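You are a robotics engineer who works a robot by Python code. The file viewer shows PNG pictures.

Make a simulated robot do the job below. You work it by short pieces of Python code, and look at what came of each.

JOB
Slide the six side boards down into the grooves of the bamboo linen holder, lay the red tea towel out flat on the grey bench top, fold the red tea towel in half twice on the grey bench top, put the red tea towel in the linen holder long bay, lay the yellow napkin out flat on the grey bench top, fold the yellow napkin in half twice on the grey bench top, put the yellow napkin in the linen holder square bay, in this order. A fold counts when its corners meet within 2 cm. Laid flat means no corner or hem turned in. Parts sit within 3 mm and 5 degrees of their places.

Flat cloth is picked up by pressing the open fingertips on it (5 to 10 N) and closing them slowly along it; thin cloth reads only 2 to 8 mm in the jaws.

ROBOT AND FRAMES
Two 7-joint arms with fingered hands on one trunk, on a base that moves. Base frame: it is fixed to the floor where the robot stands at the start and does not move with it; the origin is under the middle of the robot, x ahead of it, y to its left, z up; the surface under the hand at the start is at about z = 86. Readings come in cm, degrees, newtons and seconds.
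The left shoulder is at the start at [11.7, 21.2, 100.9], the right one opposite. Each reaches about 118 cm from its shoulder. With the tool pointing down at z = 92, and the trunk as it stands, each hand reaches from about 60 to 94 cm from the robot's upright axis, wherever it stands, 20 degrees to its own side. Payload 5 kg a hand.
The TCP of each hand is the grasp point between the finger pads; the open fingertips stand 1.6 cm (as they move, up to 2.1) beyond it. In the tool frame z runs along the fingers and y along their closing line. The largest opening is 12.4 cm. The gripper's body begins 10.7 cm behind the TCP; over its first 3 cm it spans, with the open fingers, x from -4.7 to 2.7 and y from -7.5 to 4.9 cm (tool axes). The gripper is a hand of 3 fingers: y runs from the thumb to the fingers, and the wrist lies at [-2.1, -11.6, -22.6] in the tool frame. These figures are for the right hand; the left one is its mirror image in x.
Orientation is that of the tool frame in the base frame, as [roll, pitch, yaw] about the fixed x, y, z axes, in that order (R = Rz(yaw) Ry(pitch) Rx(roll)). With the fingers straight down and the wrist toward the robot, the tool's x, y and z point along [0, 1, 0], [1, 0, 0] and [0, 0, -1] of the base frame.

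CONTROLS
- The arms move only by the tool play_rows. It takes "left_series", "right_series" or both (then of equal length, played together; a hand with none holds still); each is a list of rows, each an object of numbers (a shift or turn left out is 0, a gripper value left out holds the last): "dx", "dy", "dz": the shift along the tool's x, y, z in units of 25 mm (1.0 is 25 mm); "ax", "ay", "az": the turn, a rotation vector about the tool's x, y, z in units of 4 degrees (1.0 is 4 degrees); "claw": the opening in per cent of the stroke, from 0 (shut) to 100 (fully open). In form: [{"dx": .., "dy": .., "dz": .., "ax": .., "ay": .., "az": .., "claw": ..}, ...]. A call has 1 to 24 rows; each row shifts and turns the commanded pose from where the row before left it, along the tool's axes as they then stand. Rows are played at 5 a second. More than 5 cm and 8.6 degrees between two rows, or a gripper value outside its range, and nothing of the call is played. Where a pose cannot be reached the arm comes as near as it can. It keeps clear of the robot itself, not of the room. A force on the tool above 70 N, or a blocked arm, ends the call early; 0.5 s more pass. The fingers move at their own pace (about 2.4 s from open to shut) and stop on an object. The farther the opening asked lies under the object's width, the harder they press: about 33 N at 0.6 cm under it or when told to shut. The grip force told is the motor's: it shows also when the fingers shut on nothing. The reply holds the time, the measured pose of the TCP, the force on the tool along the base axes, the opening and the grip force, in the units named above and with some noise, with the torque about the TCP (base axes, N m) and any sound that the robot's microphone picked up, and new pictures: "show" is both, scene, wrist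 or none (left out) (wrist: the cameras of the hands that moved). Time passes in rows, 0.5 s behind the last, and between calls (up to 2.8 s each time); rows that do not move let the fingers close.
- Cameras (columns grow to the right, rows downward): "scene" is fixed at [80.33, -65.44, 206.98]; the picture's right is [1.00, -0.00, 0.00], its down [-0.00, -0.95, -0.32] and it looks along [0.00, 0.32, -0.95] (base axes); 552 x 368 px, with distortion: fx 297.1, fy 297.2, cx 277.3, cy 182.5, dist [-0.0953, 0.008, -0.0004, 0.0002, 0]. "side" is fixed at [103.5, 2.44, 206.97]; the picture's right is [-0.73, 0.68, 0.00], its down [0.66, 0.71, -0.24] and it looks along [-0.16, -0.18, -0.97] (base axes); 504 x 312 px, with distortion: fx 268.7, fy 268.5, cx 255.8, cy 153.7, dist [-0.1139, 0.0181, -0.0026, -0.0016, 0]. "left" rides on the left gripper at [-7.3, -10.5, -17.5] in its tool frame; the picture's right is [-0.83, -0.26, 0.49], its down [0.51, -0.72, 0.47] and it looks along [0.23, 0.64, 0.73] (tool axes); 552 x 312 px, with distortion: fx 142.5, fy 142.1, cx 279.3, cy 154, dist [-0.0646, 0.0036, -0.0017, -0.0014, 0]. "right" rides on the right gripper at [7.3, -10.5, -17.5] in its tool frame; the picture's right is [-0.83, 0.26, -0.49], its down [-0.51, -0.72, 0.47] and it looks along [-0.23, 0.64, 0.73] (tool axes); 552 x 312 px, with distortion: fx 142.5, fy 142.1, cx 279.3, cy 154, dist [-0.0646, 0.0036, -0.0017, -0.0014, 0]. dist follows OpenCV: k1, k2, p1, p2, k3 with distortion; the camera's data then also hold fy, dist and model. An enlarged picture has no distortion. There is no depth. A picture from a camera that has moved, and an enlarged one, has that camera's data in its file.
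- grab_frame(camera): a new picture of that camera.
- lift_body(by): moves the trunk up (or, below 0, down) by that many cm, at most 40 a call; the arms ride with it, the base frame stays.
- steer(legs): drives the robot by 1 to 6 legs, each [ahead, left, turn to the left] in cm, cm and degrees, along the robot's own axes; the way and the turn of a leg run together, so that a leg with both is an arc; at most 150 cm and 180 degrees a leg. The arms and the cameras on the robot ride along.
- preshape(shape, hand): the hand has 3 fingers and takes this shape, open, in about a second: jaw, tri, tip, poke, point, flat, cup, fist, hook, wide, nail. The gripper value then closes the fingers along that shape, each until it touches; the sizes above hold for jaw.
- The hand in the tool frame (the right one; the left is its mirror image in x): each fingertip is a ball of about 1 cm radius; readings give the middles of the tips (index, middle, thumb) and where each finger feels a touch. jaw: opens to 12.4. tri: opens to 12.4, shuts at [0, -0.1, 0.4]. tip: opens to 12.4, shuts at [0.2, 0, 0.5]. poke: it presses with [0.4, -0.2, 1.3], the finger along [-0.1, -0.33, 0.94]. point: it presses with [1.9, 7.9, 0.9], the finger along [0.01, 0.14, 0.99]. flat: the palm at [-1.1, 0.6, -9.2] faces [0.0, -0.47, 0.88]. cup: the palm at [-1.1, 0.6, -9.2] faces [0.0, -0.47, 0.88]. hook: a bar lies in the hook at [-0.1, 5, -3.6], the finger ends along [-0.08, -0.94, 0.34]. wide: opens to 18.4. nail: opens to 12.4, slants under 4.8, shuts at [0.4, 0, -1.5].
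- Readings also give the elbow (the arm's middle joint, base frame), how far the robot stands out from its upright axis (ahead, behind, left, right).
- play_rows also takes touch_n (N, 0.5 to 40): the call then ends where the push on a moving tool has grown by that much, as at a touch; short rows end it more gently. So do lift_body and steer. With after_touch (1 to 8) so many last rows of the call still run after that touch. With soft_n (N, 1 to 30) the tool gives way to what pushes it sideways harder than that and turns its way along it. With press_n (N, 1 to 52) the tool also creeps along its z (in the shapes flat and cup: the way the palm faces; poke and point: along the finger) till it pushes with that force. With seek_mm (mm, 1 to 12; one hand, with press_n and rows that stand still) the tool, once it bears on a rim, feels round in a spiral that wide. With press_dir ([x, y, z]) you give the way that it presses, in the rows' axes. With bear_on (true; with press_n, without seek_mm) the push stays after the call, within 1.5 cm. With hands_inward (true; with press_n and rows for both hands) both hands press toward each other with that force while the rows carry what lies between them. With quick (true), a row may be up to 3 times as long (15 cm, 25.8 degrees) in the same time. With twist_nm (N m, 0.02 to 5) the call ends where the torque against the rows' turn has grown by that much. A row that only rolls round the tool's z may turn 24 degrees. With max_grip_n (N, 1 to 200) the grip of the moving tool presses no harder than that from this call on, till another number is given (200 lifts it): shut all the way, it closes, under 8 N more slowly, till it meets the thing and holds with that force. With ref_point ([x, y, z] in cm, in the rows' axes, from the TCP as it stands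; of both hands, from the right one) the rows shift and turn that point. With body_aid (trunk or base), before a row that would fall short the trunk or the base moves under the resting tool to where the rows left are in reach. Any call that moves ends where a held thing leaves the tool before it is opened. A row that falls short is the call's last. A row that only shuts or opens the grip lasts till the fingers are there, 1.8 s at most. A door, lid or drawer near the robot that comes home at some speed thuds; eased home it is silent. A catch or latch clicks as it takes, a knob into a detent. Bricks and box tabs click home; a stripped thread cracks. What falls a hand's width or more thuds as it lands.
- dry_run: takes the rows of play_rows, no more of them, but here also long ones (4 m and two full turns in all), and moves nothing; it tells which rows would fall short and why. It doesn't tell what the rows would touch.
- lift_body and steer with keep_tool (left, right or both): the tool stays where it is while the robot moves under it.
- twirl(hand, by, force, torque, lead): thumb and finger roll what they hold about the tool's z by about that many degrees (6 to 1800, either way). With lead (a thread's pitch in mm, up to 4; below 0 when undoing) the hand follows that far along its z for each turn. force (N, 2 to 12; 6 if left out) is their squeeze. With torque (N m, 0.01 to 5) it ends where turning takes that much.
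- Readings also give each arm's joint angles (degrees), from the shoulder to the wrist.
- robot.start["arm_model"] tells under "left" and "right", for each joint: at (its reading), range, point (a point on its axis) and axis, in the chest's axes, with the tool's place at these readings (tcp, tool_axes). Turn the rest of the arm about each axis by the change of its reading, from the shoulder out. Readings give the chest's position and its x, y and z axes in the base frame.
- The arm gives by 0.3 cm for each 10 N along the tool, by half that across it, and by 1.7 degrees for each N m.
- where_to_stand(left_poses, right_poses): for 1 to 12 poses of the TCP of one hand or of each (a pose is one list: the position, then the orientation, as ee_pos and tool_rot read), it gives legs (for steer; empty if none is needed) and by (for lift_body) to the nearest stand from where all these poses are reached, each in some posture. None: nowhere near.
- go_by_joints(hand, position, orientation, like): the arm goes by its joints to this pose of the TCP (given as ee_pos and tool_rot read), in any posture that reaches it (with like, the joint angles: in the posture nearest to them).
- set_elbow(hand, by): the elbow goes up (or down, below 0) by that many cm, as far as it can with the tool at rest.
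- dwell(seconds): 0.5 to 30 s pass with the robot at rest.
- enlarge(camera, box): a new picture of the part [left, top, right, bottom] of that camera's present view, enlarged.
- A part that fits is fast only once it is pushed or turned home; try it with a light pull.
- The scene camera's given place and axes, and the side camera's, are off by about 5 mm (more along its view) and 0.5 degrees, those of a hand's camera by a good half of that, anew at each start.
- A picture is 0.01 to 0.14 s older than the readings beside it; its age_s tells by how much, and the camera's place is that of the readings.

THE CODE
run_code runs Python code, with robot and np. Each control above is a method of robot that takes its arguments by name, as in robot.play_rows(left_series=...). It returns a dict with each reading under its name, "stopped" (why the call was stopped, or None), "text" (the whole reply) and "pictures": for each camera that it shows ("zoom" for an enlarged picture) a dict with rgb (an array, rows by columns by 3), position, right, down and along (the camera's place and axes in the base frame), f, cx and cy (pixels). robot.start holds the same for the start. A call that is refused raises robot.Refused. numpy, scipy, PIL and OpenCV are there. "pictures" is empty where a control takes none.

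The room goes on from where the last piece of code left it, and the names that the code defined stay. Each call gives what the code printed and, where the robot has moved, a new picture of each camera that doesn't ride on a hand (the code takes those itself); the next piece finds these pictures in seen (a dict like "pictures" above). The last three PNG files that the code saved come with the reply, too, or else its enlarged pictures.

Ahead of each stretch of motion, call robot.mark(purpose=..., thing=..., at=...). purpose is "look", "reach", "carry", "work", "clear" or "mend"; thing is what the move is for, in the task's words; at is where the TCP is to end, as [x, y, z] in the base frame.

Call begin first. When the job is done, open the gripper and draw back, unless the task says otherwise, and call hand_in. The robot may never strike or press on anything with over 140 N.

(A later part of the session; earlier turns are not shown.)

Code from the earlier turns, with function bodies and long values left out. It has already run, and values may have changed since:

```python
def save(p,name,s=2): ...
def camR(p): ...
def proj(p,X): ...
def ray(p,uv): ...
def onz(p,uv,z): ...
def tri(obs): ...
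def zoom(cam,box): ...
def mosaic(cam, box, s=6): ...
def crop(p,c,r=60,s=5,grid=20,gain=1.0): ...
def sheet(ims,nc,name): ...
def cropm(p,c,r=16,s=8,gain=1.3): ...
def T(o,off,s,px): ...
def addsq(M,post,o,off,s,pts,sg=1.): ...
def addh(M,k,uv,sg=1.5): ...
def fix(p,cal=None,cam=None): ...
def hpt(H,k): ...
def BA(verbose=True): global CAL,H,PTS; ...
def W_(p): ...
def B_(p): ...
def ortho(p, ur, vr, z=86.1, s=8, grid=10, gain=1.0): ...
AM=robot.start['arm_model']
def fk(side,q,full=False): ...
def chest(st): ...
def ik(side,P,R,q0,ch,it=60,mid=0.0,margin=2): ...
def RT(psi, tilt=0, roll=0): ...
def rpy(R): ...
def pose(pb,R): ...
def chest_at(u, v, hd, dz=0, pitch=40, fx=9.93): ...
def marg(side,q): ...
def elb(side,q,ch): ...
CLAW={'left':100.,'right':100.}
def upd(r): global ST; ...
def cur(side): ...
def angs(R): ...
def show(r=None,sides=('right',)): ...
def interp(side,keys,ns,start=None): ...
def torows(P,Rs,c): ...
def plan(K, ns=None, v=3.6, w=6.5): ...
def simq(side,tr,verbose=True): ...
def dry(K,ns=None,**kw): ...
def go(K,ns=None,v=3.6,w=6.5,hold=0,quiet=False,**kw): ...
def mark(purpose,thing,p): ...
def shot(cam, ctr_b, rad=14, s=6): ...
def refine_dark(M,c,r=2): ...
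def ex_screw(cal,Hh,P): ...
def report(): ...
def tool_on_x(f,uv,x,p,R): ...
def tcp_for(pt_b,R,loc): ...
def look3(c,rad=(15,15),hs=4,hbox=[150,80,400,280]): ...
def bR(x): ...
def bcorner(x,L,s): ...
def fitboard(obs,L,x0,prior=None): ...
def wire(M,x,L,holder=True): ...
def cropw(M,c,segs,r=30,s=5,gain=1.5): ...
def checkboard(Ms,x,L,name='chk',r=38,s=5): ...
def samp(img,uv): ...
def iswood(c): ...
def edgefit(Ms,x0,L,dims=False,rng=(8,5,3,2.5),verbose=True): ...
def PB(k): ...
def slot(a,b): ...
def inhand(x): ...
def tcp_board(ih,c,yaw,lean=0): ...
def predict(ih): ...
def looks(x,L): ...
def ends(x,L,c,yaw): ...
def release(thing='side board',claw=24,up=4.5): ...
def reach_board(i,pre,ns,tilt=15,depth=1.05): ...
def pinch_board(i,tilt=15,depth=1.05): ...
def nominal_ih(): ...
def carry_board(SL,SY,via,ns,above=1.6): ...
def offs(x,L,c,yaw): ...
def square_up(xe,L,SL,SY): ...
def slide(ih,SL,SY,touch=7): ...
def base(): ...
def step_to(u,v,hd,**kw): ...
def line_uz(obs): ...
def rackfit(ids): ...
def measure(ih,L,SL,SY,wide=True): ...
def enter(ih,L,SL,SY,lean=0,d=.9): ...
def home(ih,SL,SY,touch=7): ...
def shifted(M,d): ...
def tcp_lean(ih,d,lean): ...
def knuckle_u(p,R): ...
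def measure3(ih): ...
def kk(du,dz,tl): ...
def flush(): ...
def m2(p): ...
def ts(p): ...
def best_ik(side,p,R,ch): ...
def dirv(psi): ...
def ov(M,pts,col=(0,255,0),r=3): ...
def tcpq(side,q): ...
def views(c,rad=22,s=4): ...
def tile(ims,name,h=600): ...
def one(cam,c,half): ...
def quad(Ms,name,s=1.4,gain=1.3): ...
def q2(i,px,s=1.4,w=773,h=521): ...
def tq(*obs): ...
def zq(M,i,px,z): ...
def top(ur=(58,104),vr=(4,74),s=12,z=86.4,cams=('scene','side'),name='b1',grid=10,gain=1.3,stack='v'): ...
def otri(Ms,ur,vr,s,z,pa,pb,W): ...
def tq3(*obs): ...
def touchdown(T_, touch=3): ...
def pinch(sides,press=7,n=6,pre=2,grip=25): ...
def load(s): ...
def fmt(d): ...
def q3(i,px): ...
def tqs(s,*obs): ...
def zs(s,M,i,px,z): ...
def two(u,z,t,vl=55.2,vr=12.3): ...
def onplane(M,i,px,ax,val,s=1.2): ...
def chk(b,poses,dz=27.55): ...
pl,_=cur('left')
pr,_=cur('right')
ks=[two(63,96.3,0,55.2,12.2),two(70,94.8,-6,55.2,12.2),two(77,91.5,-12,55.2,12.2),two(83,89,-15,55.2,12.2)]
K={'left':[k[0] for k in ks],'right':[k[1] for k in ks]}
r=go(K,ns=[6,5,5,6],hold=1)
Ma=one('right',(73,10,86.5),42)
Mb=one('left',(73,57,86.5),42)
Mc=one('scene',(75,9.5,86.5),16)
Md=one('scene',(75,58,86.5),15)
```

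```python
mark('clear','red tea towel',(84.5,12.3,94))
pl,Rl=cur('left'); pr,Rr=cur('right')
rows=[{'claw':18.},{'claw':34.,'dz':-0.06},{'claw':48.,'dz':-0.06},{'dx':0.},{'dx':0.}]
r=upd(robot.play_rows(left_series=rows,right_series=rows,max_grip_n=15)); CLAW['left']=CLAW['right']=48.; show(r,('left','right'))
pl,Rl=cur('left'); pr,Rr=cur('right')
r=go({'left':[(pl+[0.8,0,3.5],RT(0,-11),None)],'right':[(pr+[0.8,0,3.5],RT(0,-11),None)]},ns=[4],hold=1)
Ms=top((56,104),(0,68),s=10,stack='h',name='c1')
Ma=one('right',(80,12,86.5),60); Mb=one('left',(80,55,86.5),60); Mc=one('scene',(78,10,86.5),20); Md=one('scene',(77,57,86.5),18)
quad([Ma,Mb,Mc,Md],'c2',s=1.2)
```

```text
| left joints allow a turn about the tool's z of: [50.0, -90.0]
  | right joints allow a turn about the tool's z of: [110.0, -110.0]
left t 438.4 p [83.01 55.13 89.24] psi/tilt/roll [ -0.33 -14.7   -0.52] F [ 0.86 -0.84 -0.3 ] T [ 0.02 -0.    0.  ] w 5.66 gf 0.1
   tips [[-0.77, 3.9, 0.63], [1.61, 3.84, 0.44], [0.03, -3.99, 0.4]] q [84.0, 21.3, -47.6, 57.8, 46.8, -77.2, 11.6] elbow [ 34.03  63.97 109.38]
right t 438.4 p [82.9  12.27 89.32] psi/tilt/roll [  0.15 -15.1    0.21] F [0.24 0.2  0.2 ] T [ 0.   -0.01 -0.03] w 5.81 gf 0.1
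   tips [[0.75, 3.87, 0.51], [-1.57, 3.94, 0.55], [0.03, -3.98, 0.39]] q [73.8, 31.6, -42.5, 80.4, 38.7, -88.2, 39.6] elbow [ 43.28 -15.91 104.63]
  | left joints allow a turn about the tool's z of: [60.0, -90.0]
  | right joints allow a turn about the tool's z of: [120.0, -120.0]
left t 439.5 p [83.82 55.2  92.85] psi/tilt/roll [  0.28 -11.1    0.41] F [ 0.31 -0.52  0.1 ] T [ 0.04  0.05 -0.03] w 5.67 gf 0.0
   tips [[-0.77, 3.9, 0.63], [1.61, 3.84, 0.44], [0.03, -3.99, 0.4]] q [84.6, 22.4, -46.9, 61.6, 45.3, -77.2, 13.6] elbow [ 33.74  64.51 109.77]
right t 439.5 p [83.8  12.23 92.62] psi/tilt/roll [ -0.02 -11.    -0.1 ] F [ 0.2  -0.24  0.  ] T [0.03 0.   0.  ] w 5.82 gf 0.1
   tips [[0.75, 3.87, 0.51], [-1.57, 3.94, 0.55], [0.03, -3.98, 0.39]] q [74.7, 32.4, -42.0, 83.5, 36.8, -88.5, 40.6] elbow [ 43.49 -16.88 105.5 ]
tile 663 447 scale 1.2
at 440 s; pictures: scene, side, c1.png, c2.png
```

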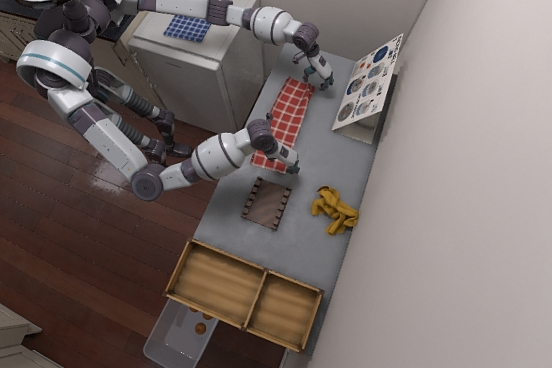

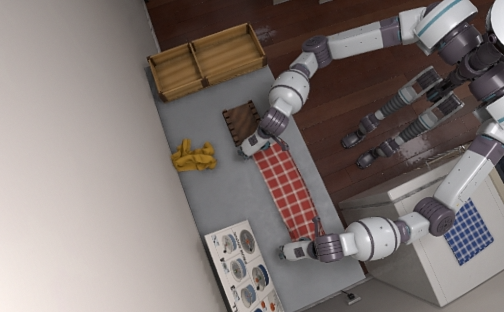

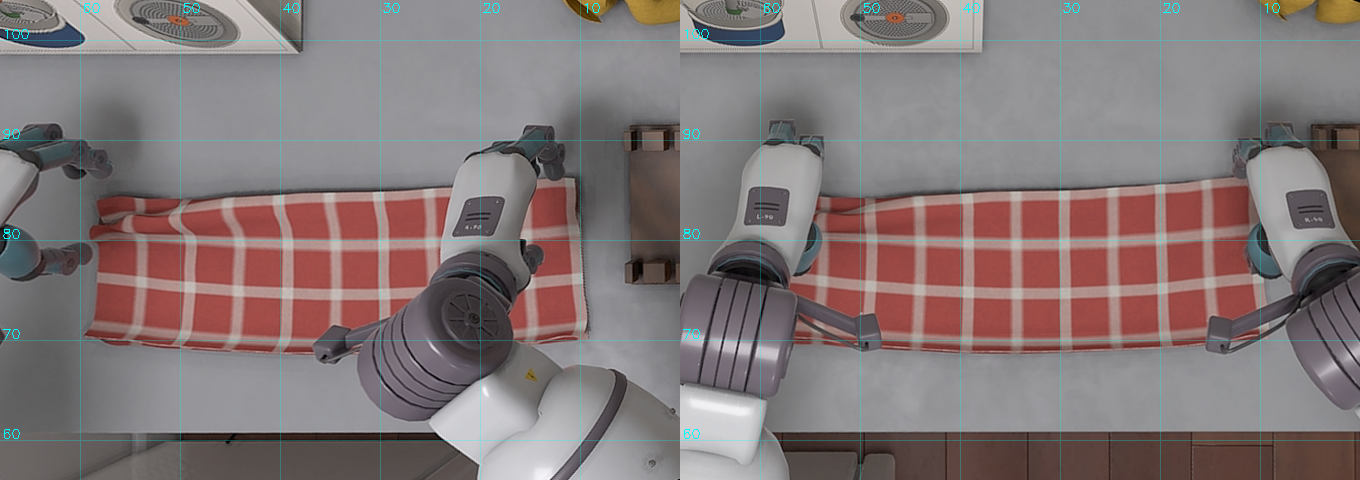

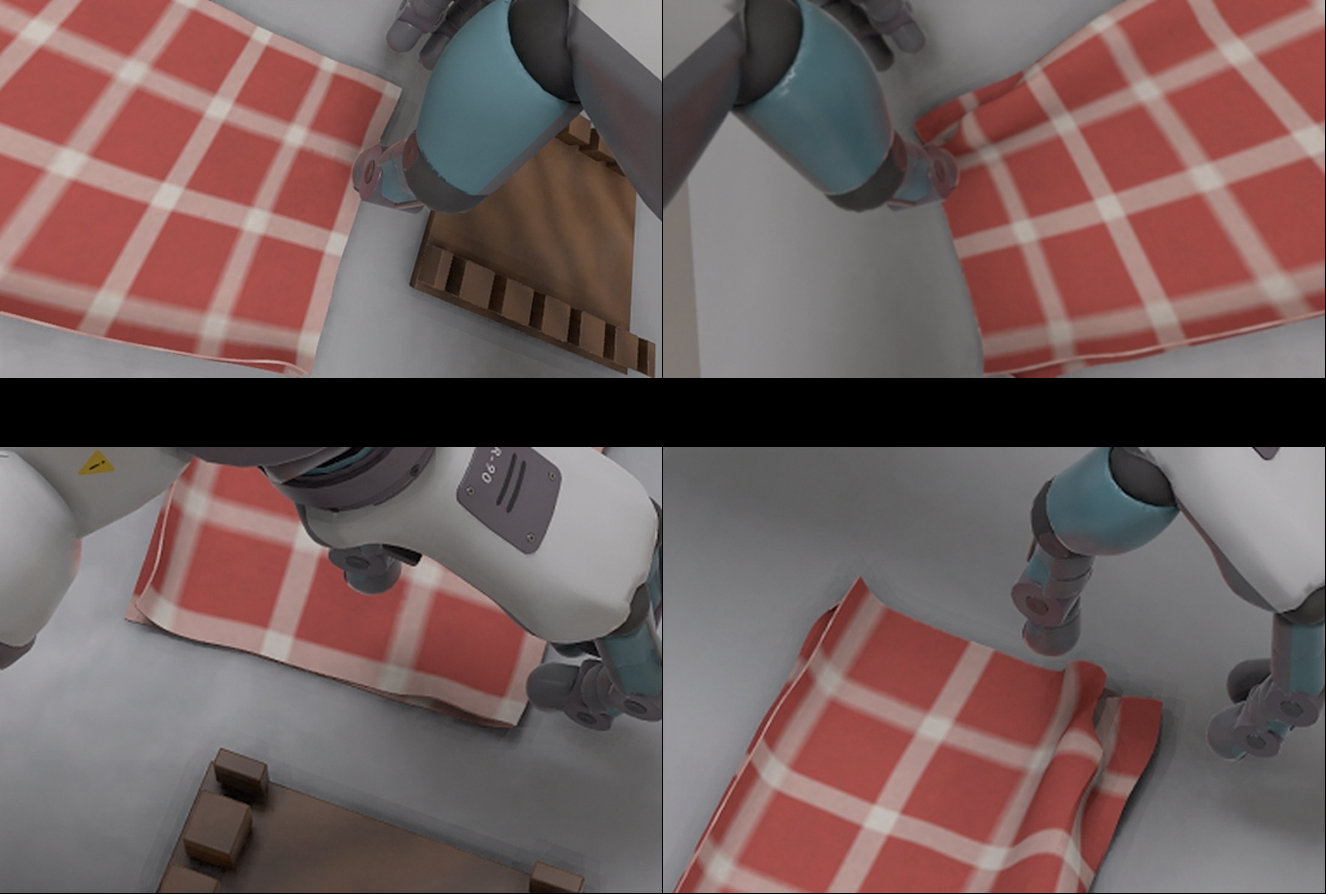

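```python
pl,Rl=cur('left')
K={'left':[((76,60,94),RT(-15,15),None),((66,61.5,92),RT(-35,42),None)]}
dry(K,ns=[5,6])
print(np.array([66,61.5,92])+B_(RT(-35,42)@np.array([-7.3,-10.5,-17.5])))
```

```text
ns [5 6]
left sim: max err 0.00 min margin 38 elbow zmin 98 end q [ 41.  47. -19.  93. 111. -35. -62.] elbow [ 3.6  77.15 98.34]
every row is in reach
left fingertips at the last pose, as now bent (base frame): [[85.0, 30.3, 94.2], [87.0, 31.6, 94.2], [82.3, 35.6, 89.0]]
[45.83 66.71 97.98]
at 440 s; pictures: scene, side
```

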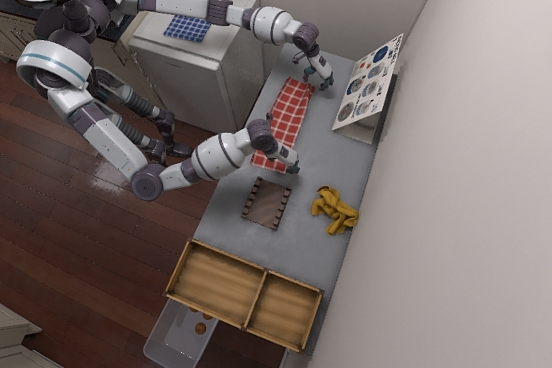

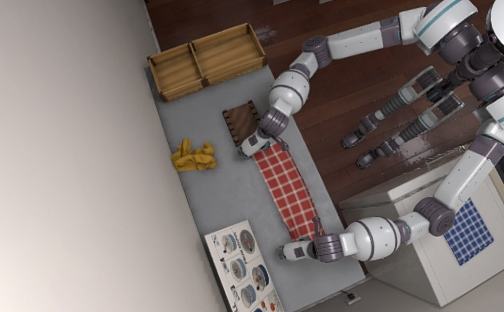

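```python
K={'left':[((76,62,94),RT(-15,13),None),((67,66,91.5),RT(-38,35),None)]}
tr,rows,ns=plan(K,[5,6]); simq('left',tr['left'])
mark('look','red tea towel',(67,66,91.5))
r=go(K,ns=[5,6],hold=1)
Ma=one('left',(71,57.5,86.8),26); Mb=one('side',(71,57.5,86.5),26); Mc=one('left',(77,55,86.8),60); Md=one('scene',(71,57,86.5),15)
quad([Ma,Mb,Mc,Md],'c2',s=1.3)
```

```text
left sim: max err 0.00 min margin 38 elbow zmin 100 end q [ 48.  48. -21.  86. 108. -45. -61.] elbow [  6.58  78.14 100.44]
  | left joints allow a turn about the tool's z of: [140.0, -20.0]
left t 442.3 p [67.16 66.   91.45] psi/tilt/roll [-37.97  35.1    0.12] F [ 0.24  0.2  -0.8 ] T [0.02 0.02 0.02] w 5.67 gf 0.1
   tips [[-0.77, 3.9, 0.63], [1.61, 3.84, 0.44], [0.03, -3.99, 0.4]] q [47.7, 47.3, -20.4, 85.7, 107.6, -45.8, -60.5] elbow [ 6.74 77.89 99.85]
tile 718 484 scale 1.3
at 442 s; pictures: scene, side, c2.png
```

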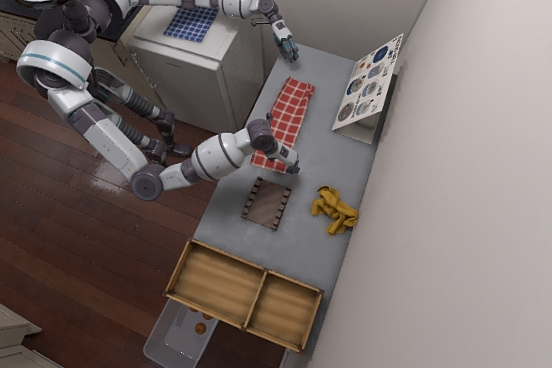

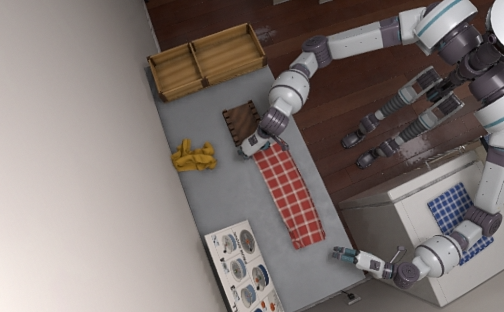

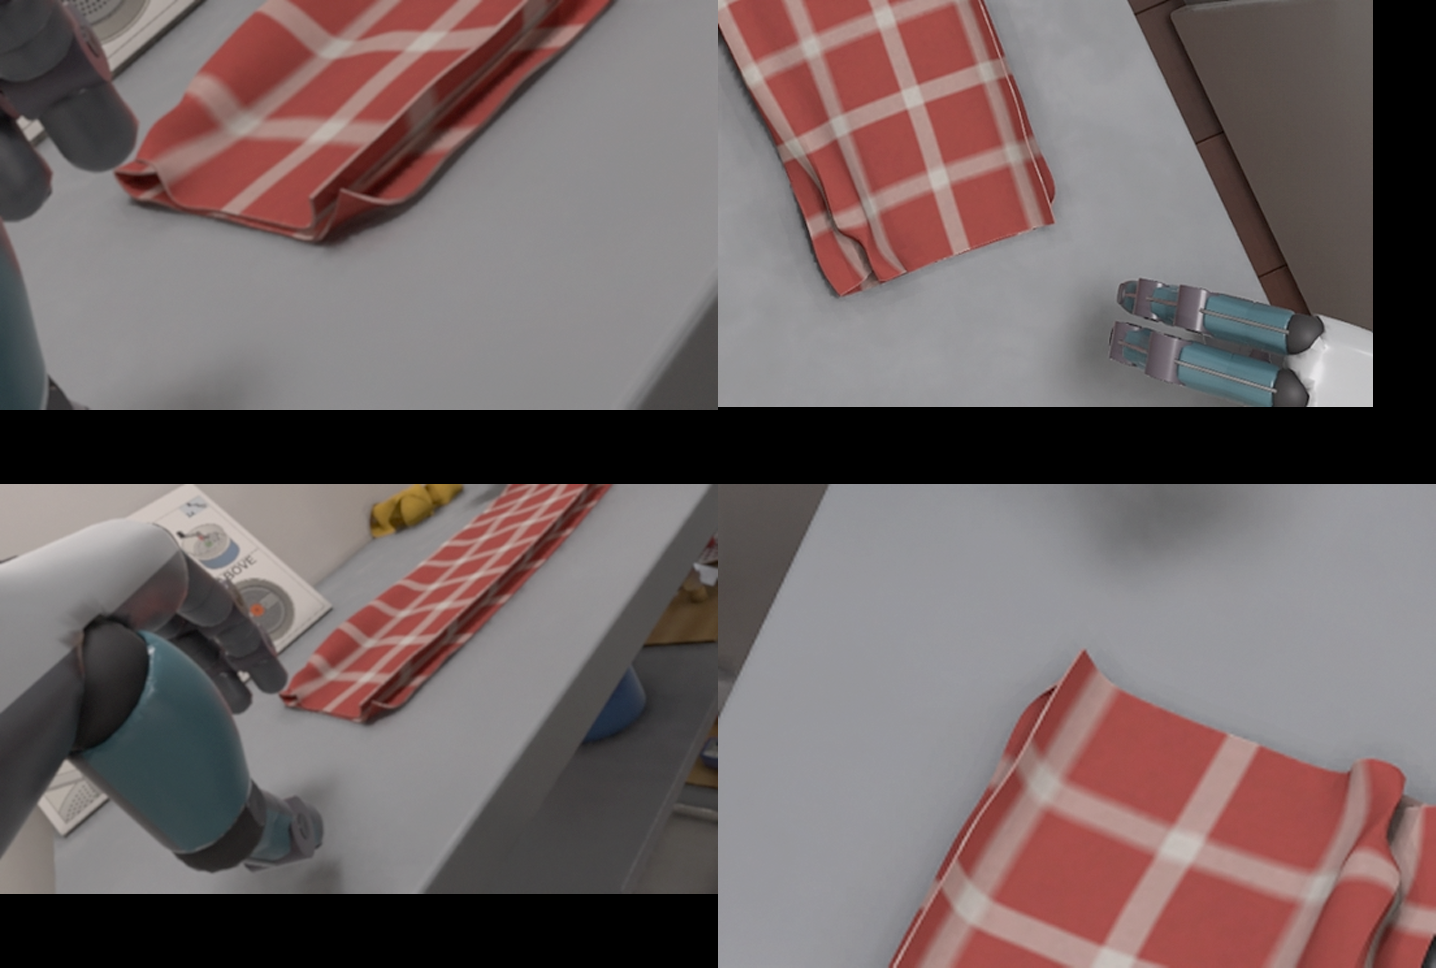

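```python
s_=1.3
print('D',tqs(s_,(Ma,0,(311,195)),(Mb,1,(1054,223)),(Md,3,(1085,650))))
print('C guess',[zs(s_,Ma,0,(341,189),z).round(2) for z in (87,87.3,87.6,88)])
print('hem x1',tqs(s_,(Ma,0,(408,105)),(Mb,1,(1033,150)),(Md,3,(1022,750))))
print('x1',tqs(s_,(Ma,0,(330,132)),(Mb,1,(940,178)),(Md,3,(1181,847))))
print('bottom hem',zs(s_,Mb,1,(1055,190),86.5),zs(s_,Ma,0,(405,200),86.5),zs(s_,Ma,0,(322,240),86.3))
Me=one('right',(70.3,9.6,86.8),26); Mf=one('scene',(70.3,9.6,86.8),15); Mg=one('left',(70.3,9.6,86.8),26); Mh=one('side',(70.3,9.6,86.8),13)
quad([Me,Mf,Mg,Mh],'c3',s=1.3)
```

```text
D (array([70.89, 58.53, 87.77]), array([0.12, 0.03, 0.08]))
C guess [array([71.22, 57.33, 87.  ]), array([70.68, 57.66, 87.3 ]), array([70.13, 57.98, 87.6 ]), array([69.4 , 58.42, 88.  ])]
hem x1 (array([70.36, 54.46, 87.74]), array([0.12, 0.15, 0.03]))
x1 (array([75.81, 53.89, 86.26]), array([0.12, 0.03, 0.1 ]))
bottom hem [69.77 57.08 86.5 ] [69.32 57.04 86.5 ] [71.32 58.64 86.3 ]
tile 718 484 scale 1.3
at 442 s; pictures: c3.png
```

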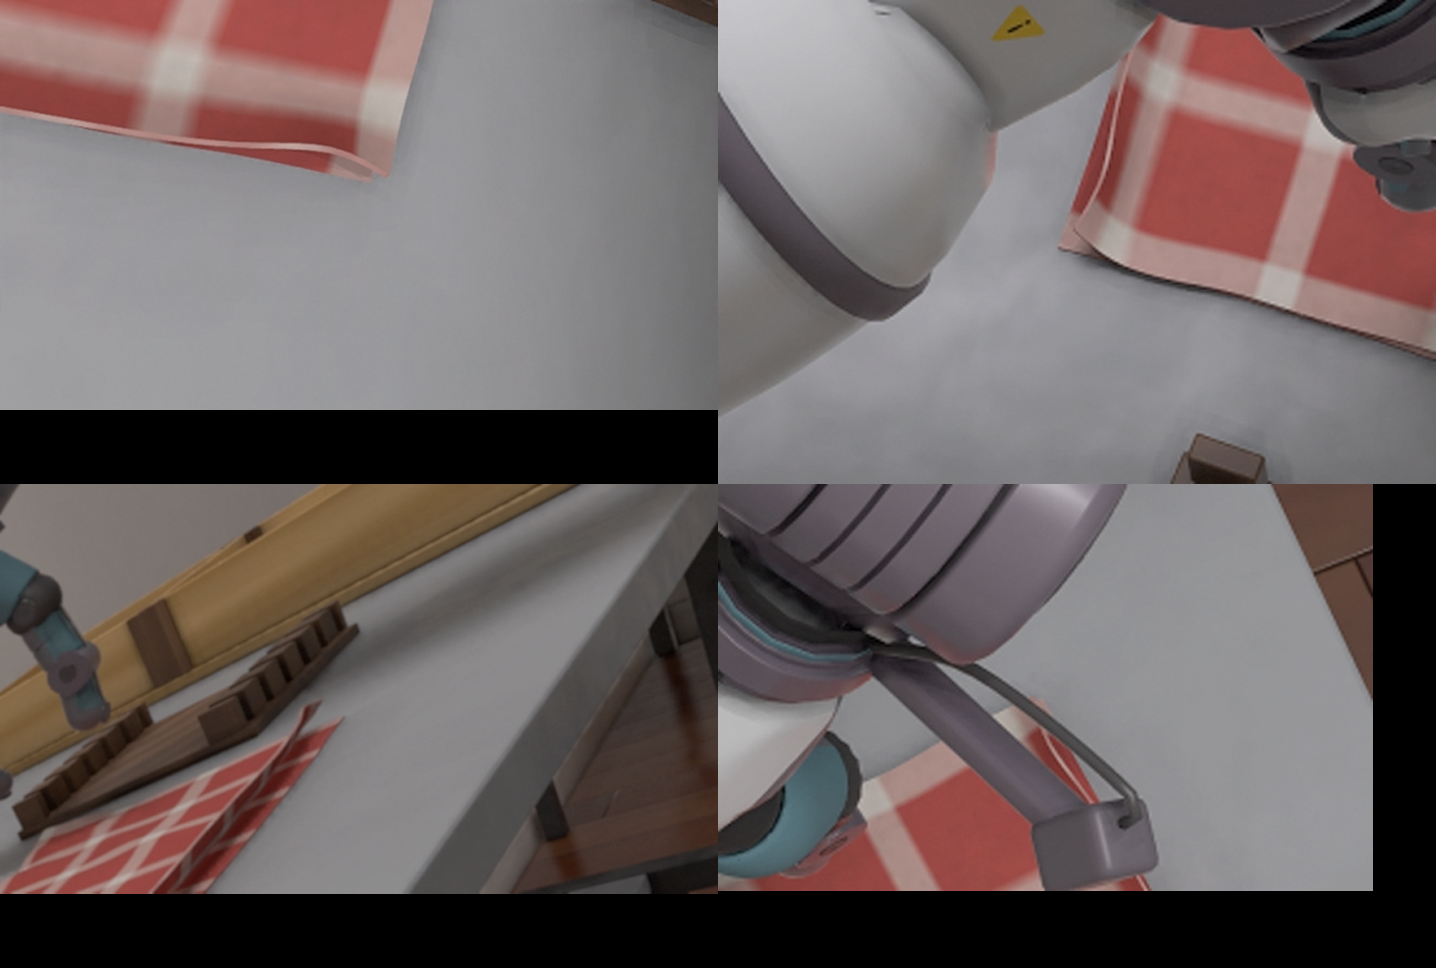

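```python
tl=np.array([0.03,-3.99,0.4]); R=RT(-38,12)
p0=tcp_for((73.3,55.6,90.2),R,tl); p1=tcp_for((73.3,55.6,87.1),R,tl)
mark('work','red tea towel',tcp_for((69.9,58.1,87.4),R,tl))
r=go({'left':[(p0+[-2,2.5,1.5],RT(-38,20),None),(p0,R,None),(p0-[0,0,1.7],R,None)]},ns=[4,3,2],quiet=True)
r=go({'left':[(p1,R,None)]},ns=[5],touch_n=1.5,quiet=True); show(r,('left',))
p,Rc=cur('left'); t0=p+B_(Rc@tl); print(t0)
r=go({'left':[(p+[-.1,.1,.3],R,None),(tcp_for((70.0,58.0,t0[2]+.25),R,tl),R,None)]},ns=[1,6],quiet=True)
Ma=one('left',(71,57.5,86.8),34)
dn=(R.T@np.array([0,0,-1.])).tolist()
r=upd(robot.play_rows(left_series=[{'dx':0.}]*5,press_n=4,press_dir=dn)); show(r,('left',))
Mb=one('left',(71,57.5,86.8),34)
p,Rc=cur('left')
r=go({'left':[(p+[-.5,.5,3.6],R,None)]},ns=[3],hold=2)
Mc=one('left',(71,57.5,86.8),34); Md=one('scene',(71,57,86.5),15)
quad([Ma,Mb,Mc,Md],'c2',s=1.2)
```

```text
STOPPED: stopped in row 5 (left hand): the force on the tool changed by as much as was asked; the commanded pose now lies on the row's line, as far along as the tool got
  | left joints allow a turn about the tool's z of: [140.0, -140.0]
  | stopped in row 5 (left hand): the force on the tool changed by as much as was asked; the commanded pose now lies on the row's line, as far along as the tool got
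left t 446.1 p [76.17 53.09 88.58] psi/tilt/roll [-38.2  11.9   0. ] F [-0.03  0.63  2.1 ] T [ 0.02 -0.   -0.01] w 5.88 gf 0.0
   tips [[-0.77, 3.9, 0.63], [1.61, 3.84, 0.44], [0.03, -3.99, 0.4]] q [70.2, 37.0, -44.3, 79.6, 76.2, -53.9, -28.8] elbow [ 21.63  73.31 103.99]
[73.18 55.47 87.37]
  | left joints allow a turn about the tool's z of: [140.0, -130.0]
left t 448.9 p [73.05 55.86 88.71] psi/tilt/roll [-38.2  11.7   0. ] F [-1.25  1.02  4.7 ] T [0.12 0.15 0.01] w 5.92 gf 0.0
   tips [[-0.77, 3.9, 0.63], [1.61, 3.84, 0.44], [-0.08, -3.93, 0.41]] q [67.3, 41.1, -42.7, 83.6, 77.8, -54.0, -29.3] elbow [ 18.63  75.64 103.93]
  | left joints allow a turn about the tool's z of: [150.0, -180.0]
left t 450.0 p [72.46 56.31 92.06] psi/tilt/roll [-37.54  12.1   -0.31] F [ 0.14  0.48 -0.2 ] T [-0.02 -0.02 -0.01] w 5.9 gf 0.1
   tips [[-0.77, 3.9, 0.63], [1.61, 3.84, 0.44], [0.0, -4.1, 0.37]] q [68.3, 42.6, -41.6, 86.2, 78.1, -55.8, -26.7] elbow [ 18.21  76.56 105.18]
tile 663 447 scale 1.2
at 450 s; pictures: scene, side, c2.png
```

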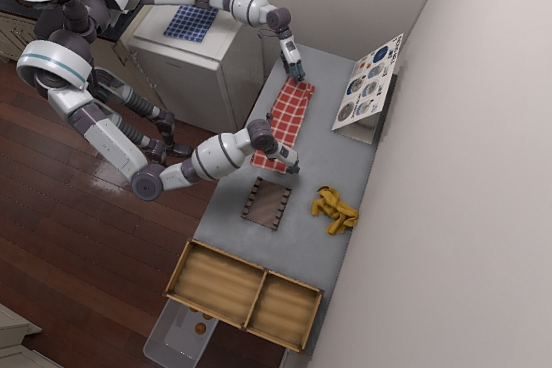

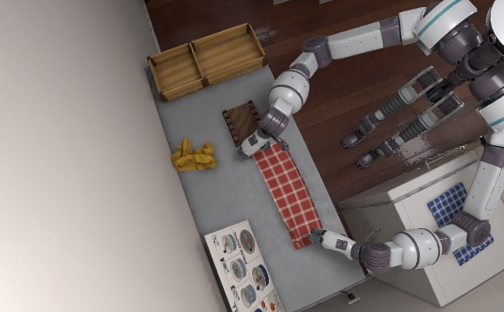

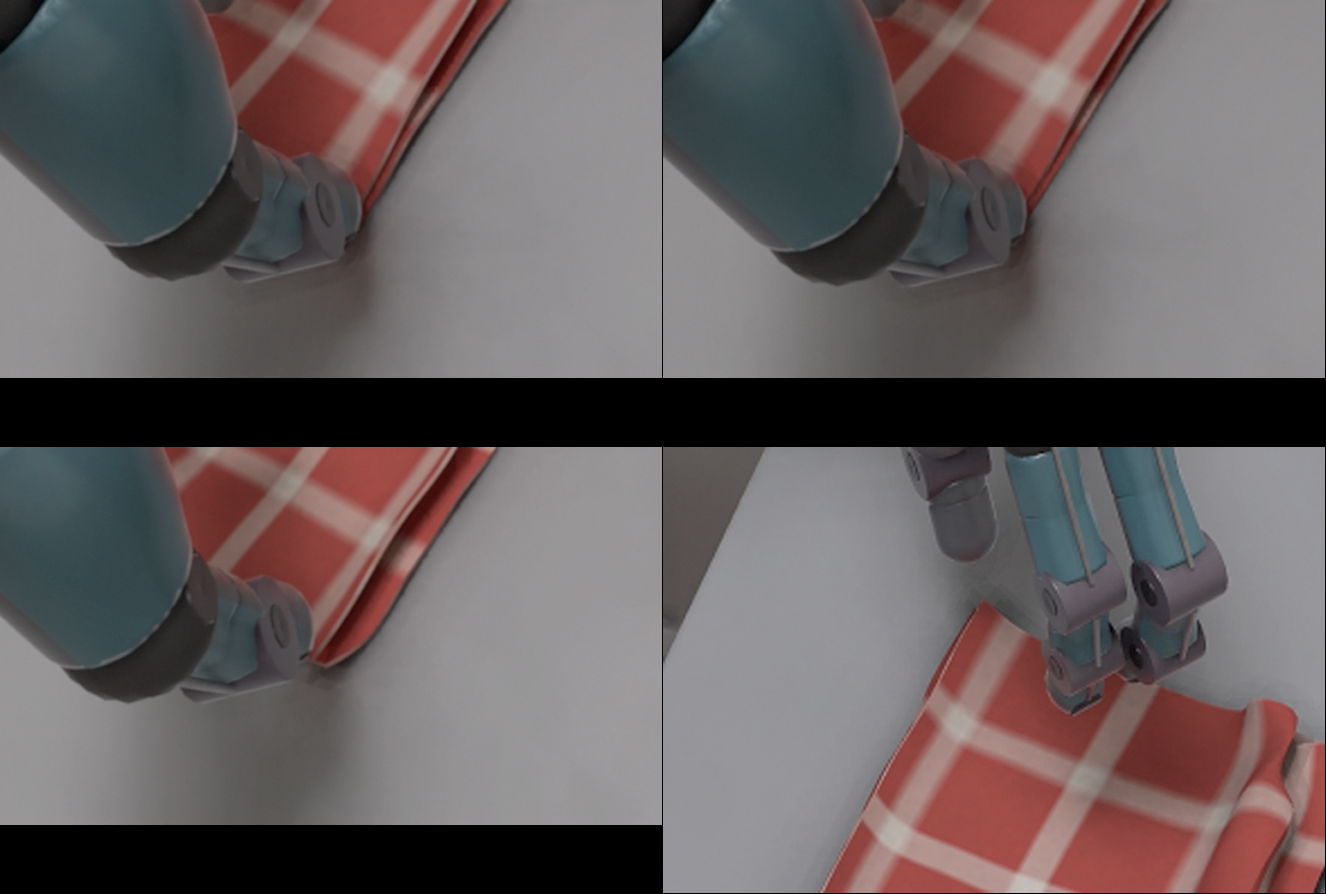

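```python
Mb=one('side',(71,56,86.5),13); Mr=one('right',(71,57,86.8),26)
quad([Mc,Mb,Mr,Md],'c2',s=1.3)
```

```text
tile 718 484 scale 1.3
at 450 s; pictures: c2.png
```

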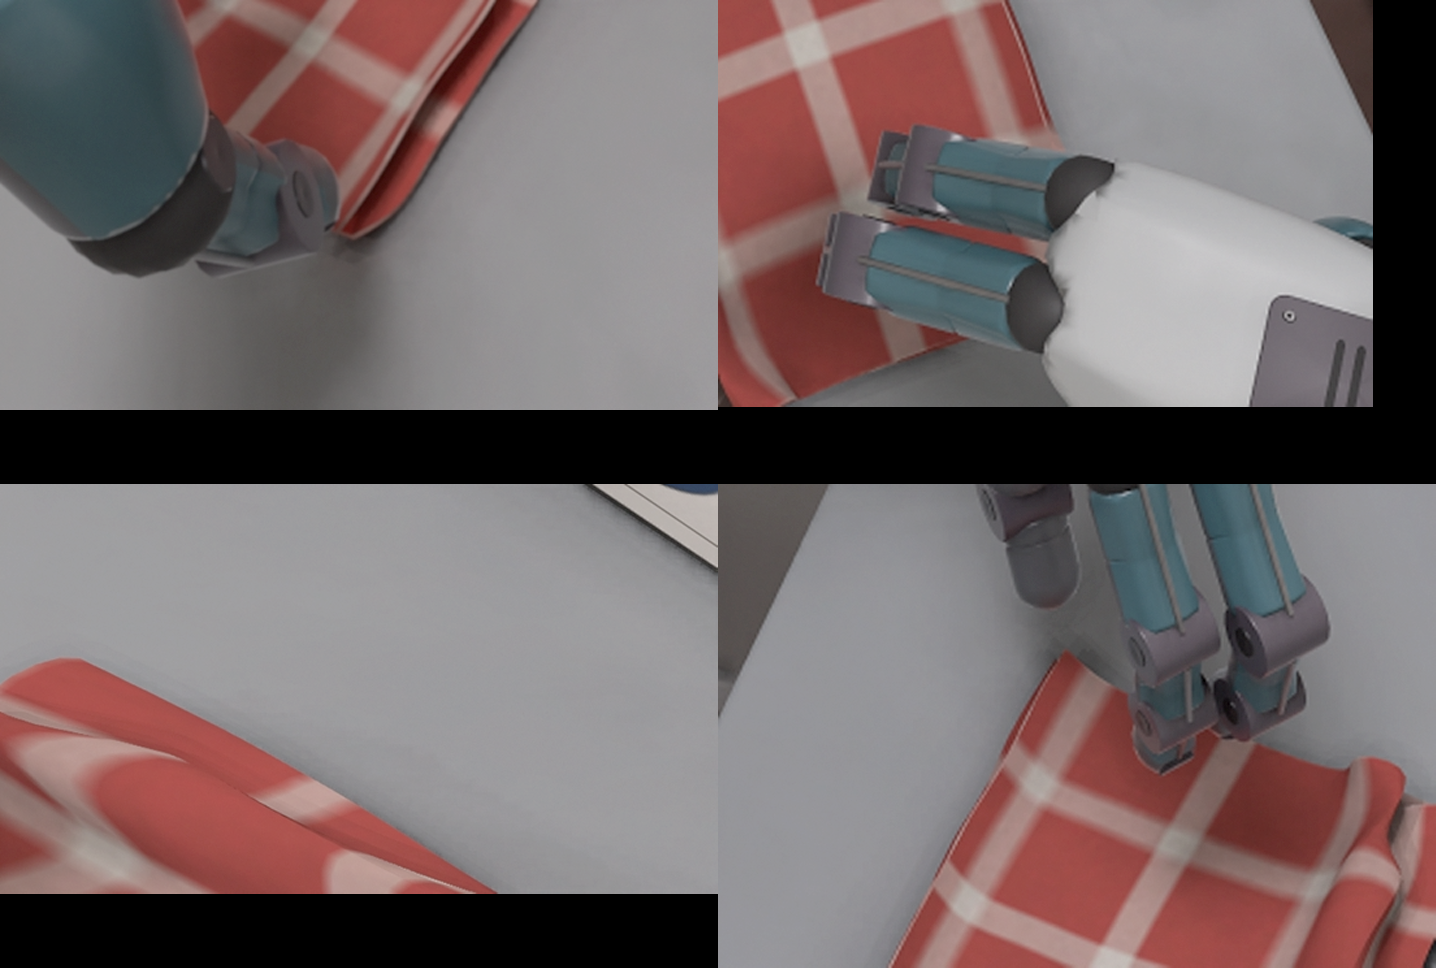

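```python
print('D',tqs(1.3,(Mc,0,(338,228)),(Md,3,(1070,651))))
print('hem x1',tqs(1.3,(Mc,0,(418,108)),(Md,3,(1006,758))))
print([zs(1.3,Md,3,(1070,651),z).round(2) for z in (86.5,87,87.5)])
print([zs(1.3,Mc,0,(352,238),z).round(2) for z in (86.5,87,87.5)])
```

```text
D (array([70.36, 58.58, 87.4 ]), array([0.11, 0.11]))
hem x1 (array([70.  , 54.44, 87.3 ]), array([0.12, 0.12]))
[array([70.2 , 59.37, 86.5 ]), array([70.32, 58.99, 87.  ]), array([70.44, 58.61, 87.5 ])]
[array([70.32, 58.49, 86.5 ]), array([70. , 58.5, 87. ]), array([69.68, 58.51, 87.5 ])]
at 450 s; pictures: none, as the robot has not moved
```

```python
A_=tqs(1.3,(Me,0,(388,176)),(Mf,1,(1074,228)))[0]; B_pt=tqs(1.3,(Me,0,(372,181)),(Mf,1,(1060,248)))[0]; print(A_,B_pt,np.linalg.norm(A_-B_pt))
Ms=top((60,96),(4,64),s=11,stack='h',name='c1',grid=5)
pr,Rr=cur('right')
K={'right':[((80,22,95),RT(45,0),None),((76.75,33.8,91),RT(90,0),35),((76.75,33.8,87.6),RT(90,0),None),((75,32,103),RT(88,3),None),((72,30,113),RT(75,10),None),((57,27,112.5),RT(0,14),None),((56.5,27,104),RT(0,6),None),((70,27,101),RT(0,0),None),((90,27,89),RT(0,-15),None)]}
nn=[7,7,3,7,5,12,5,6,10]
for n in range(2,10):
    tr,rows,ns=plan({'right':K['right'][:n]},nn[:n]); simq('right',tr['right'])
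```

```text
[70.61  9.52 87.36] [70.13  9.3  86.  ] 1.455155812821617
right sim: max err 0.00 min margin 27 elbow zmin 106 end q [ 84.  24. -58.  72.  84. -70. -43.] elbow [ 47.87  -9.07 109.02]
right sim: max err 0.00 min margin 27 elbow zmin 106 end q [ 83.  24. -59.  70.  84. -68. -45.] elbow [ 47.39  -8.84 107.94]
right sim: max err 0.00 min margin 27 elbow zmin 106 end q [ 90.  30. -57.  81.  89. -73. -34.] elbow [ 48.78 -13.42 113.96]
right sim: max err 0.00 min margin 27 elbow zmin 106 end q [ 92.  38. -55.  96.  86. -67. -14.] elbow [ 47.37 -19.65 116.81]
right sim: max err 0.00 min margin 8 elbow zmin 106 end q [ 109.   37.  -82.  133.   40. -107.   96.] elbow [ 49.61 -18.16 126.6 ]
right sim: max err 0.00 min margin 8 elbow zmin 106 end q [112.  38. -95. 130.  45. -96. 102.] elbow [ 49.41 -18.8  128.23]
right sim: max err 0.00 min margin 8 elbow zmin 106 end q [109.  38. -93. 109.  49. -83.  87.] elbow [ 49.5  -18.42 126.47]
right sim: max err 0.00 min margin 8 elbow zmin 106 end q [ 99.  20. -84.  55.  62. -70.  50.] elbow [ 51.76  -4.38 118.74]
at 450 s; pictures: c1.png
```

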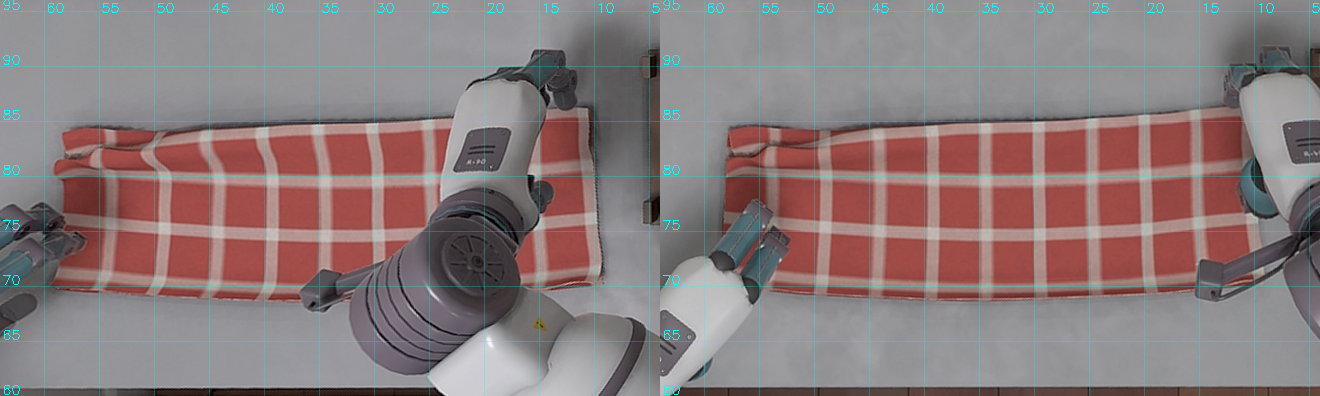

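```python
Ma=one('left',(82,55,87.5),30); Mb=one('side',(82,55,87.5),13); Mc=one('scene',(82,55,87.5),13); Md=one('right',(82,53,87.5),26)
quad([Ma,Mb,Mc,Md],'c2',s=1.3)
```

```text
tile 718 484 scale 1.3
at 450 s; pictures: c2.png
```

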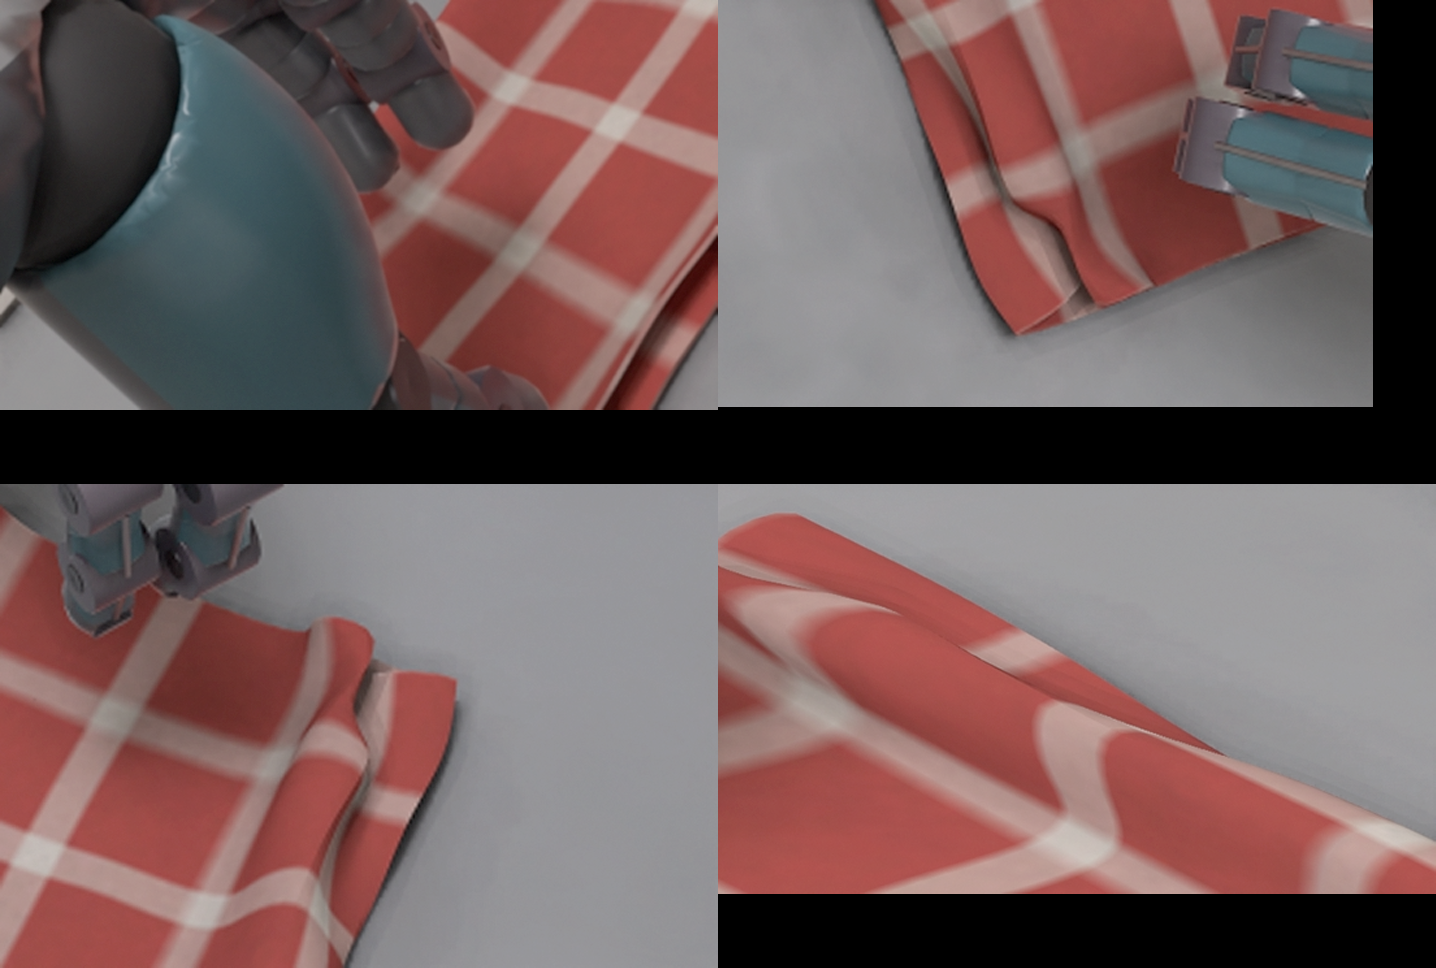

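```python
s_=1.3
print('ridge@54',tqs(s_,(Mb,1,(1025,180)),(Mc,2,(335,738)),(Md,3,(785,602))))
print('cross@54',tqs(s_,(Mb,1,(1078,155)),(Mc,2,(272,765)),(Md,3,(815,698))))
print('ridge@49',tqs(s_,(Mb,1,(968,28)),(Mc,2,(290,882)),(Md,3,(1075,720))))
print('lower@54',tqs(s_,(Mb,1,(952,195)),(Mc,2,(415,808)),(Md,3,(1040,645))))
print('lower end',tqs(s_,(Mb,1,(1017,333)),(Mc,2,(456,680)),(Md,3,(797,514))))
print('ridge end',tqs(s_,(Mb,1,(1110,305)),(Mc,2,(352,622))))
```

```text
ridge@54 (array([82.02, 53.82, 88.48]), array([0.35, 0.16, 0.19]))
cross@54 (array([80.41, 53.85, 86.74]), array([0.07, 0.14, 0.08]))
ridge@49 (array([82.3 , 49.19, 88.68]), array([0.13, 0.08, 0.15]))
lower@54 (array([84.33, 53.58, 86.97]), array([0.06, 0.1 , 0.07]))
lower end (array([84.16, 57.65, 87.33]), array([0.02, 0.02, 0.01]))
ridge end (array([81.24, 57.84, 88.06]), array([0.21, 0.21]))
at 450 s; pictures: none, as the robot has not moved
```

```python
R=RT(0,8)
mark('mend','red tea towel',(82.0,54.3,88.3))
r=go({'left':[((81.6,54.4,92),R,24),((81.9,54.3,88.3),R,None)]},ns=[7,4],hold=1)
Ma=one('left',(82,54,87.5),36)
r=upd(robot.play_rows(left_series=[{'claw':float(c)} for c in (18,12,6,0)]+[{'dx':0.}]*2,max_grip_n=8)); CLAW['left']=0.; show(r,('left',))
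Mb=one('left',(82,54,87.5),36); Mc=one('scene',(82,55,87.5),16); Md=one('right',(82,53,87.5),26)
quad([Ma,Mb,Mc,Md],'c2',s=1.2)
```

```text
| left joints allow a turn about the tool's z of: [100.0, -140.0]
left t 452.6 p [81.96 54.26 88.29] psi/tilt/roll [ 0.11  8.1  -0.1 ] F [-0.95 -0.05 -0.3 ] T [-0.03 -0.02  0.03] w 3.0 gf 0.1
   tips [[-0.87, 2.38, 0.46], [1.46, 2.45, 0.44], [-0.01, -2.54, 0.36]] q [71.4, 30.3, -45.5, 79.9, 35.0, -58.7, 23.6] elbow [ 25.33  68.88 102.79]
  | left joints allow a turn about the tool's z of: [100.0, -140.0]
left t 455.5 p [81.96 54.26 88.32] psi/tilt/roll [ 0.11  8.1  -0.1 ] F [ 0.53 -0.54 -0.5 ] T [ 0.04 -0.02  0.06] w 0.78 gf 7.7
   tips [[-0.8, 1.15, 0.39], [1.48, 1.32, 0.38], [-0.02, -0.83, 0.21]] q [71.4, 30.3, -45.5, 79.9, 34.9, -58.7, 23.7] elbow [ 25.32  69.01 102.83]
tile 663 447 scale 1.2
at 456 s; pictures: scene, side, c2.png
```

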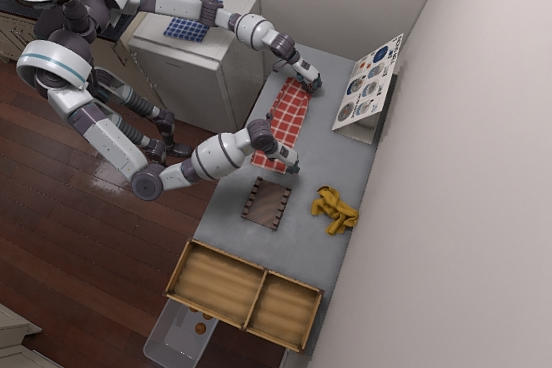

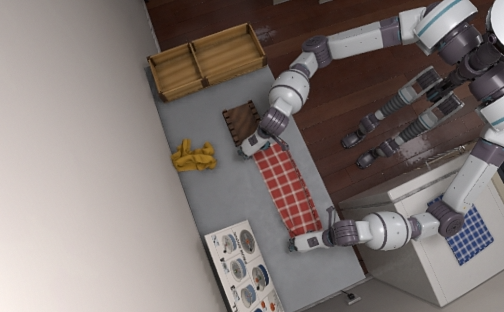

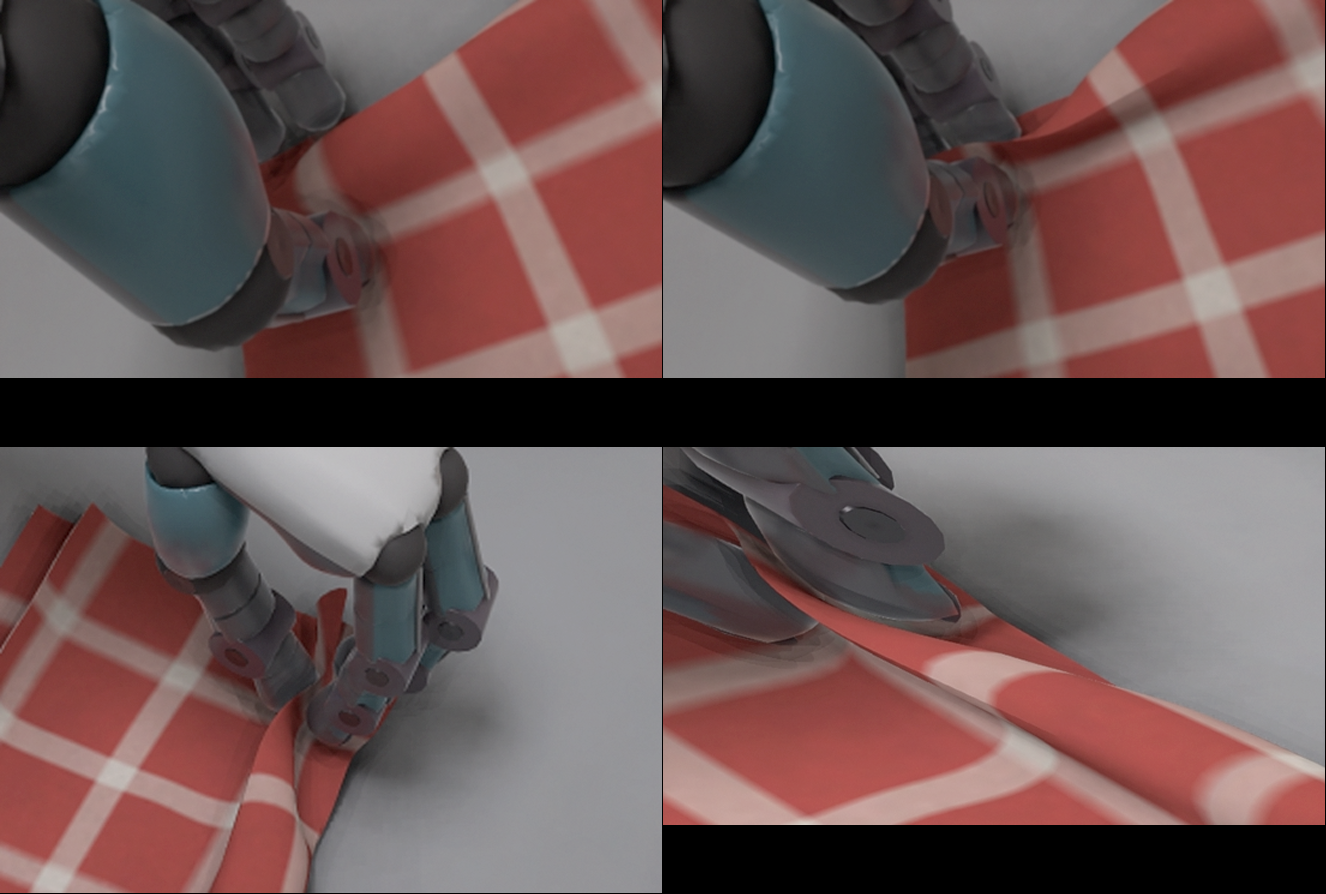

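```python
mark('mend','red tea towel',(79.3,54.3,90.3))
r=go({'left':[((80.4,54.3,88.7),RT(0,8),None),((78.8,54.3,90.3),RT(0,4),None)]},ns=[4,4],hold=1)
Ma=one('left',(76,55,87),50); Mb=one('side',(77,55,87),17); Mc=one('scene',(77,55,87.5),18); Md=one('right',(80,53,87.5),30)
quad([Ma,Mb,Mc,Md],'c2',s=1.3)
```

```text
| left joints allow a turn about the tool's z of: [110.0, -100.0]
left t 457.5 p [78.82 54.41 90.16] psi/tilt/roll [ 0.21  4.1  -0.2 ] F [-0.09 -0.04  0.1 ] T [-0.01 -0.   -0.02] w 0.32 gf 7.6
   tips [[-0.88, 1.01, 0.44], [1.49, 1.04, 0.36], [0.0, -0.84, 0.16]] q [71.6, 32.5, -45.0, 84.7, 37.7, -65.5, 24.3] elbow [ 24.01  70.6  103.77]
tile 718 484 scale 1.3
at 458 s; pictures: scene, side, c2.png
```

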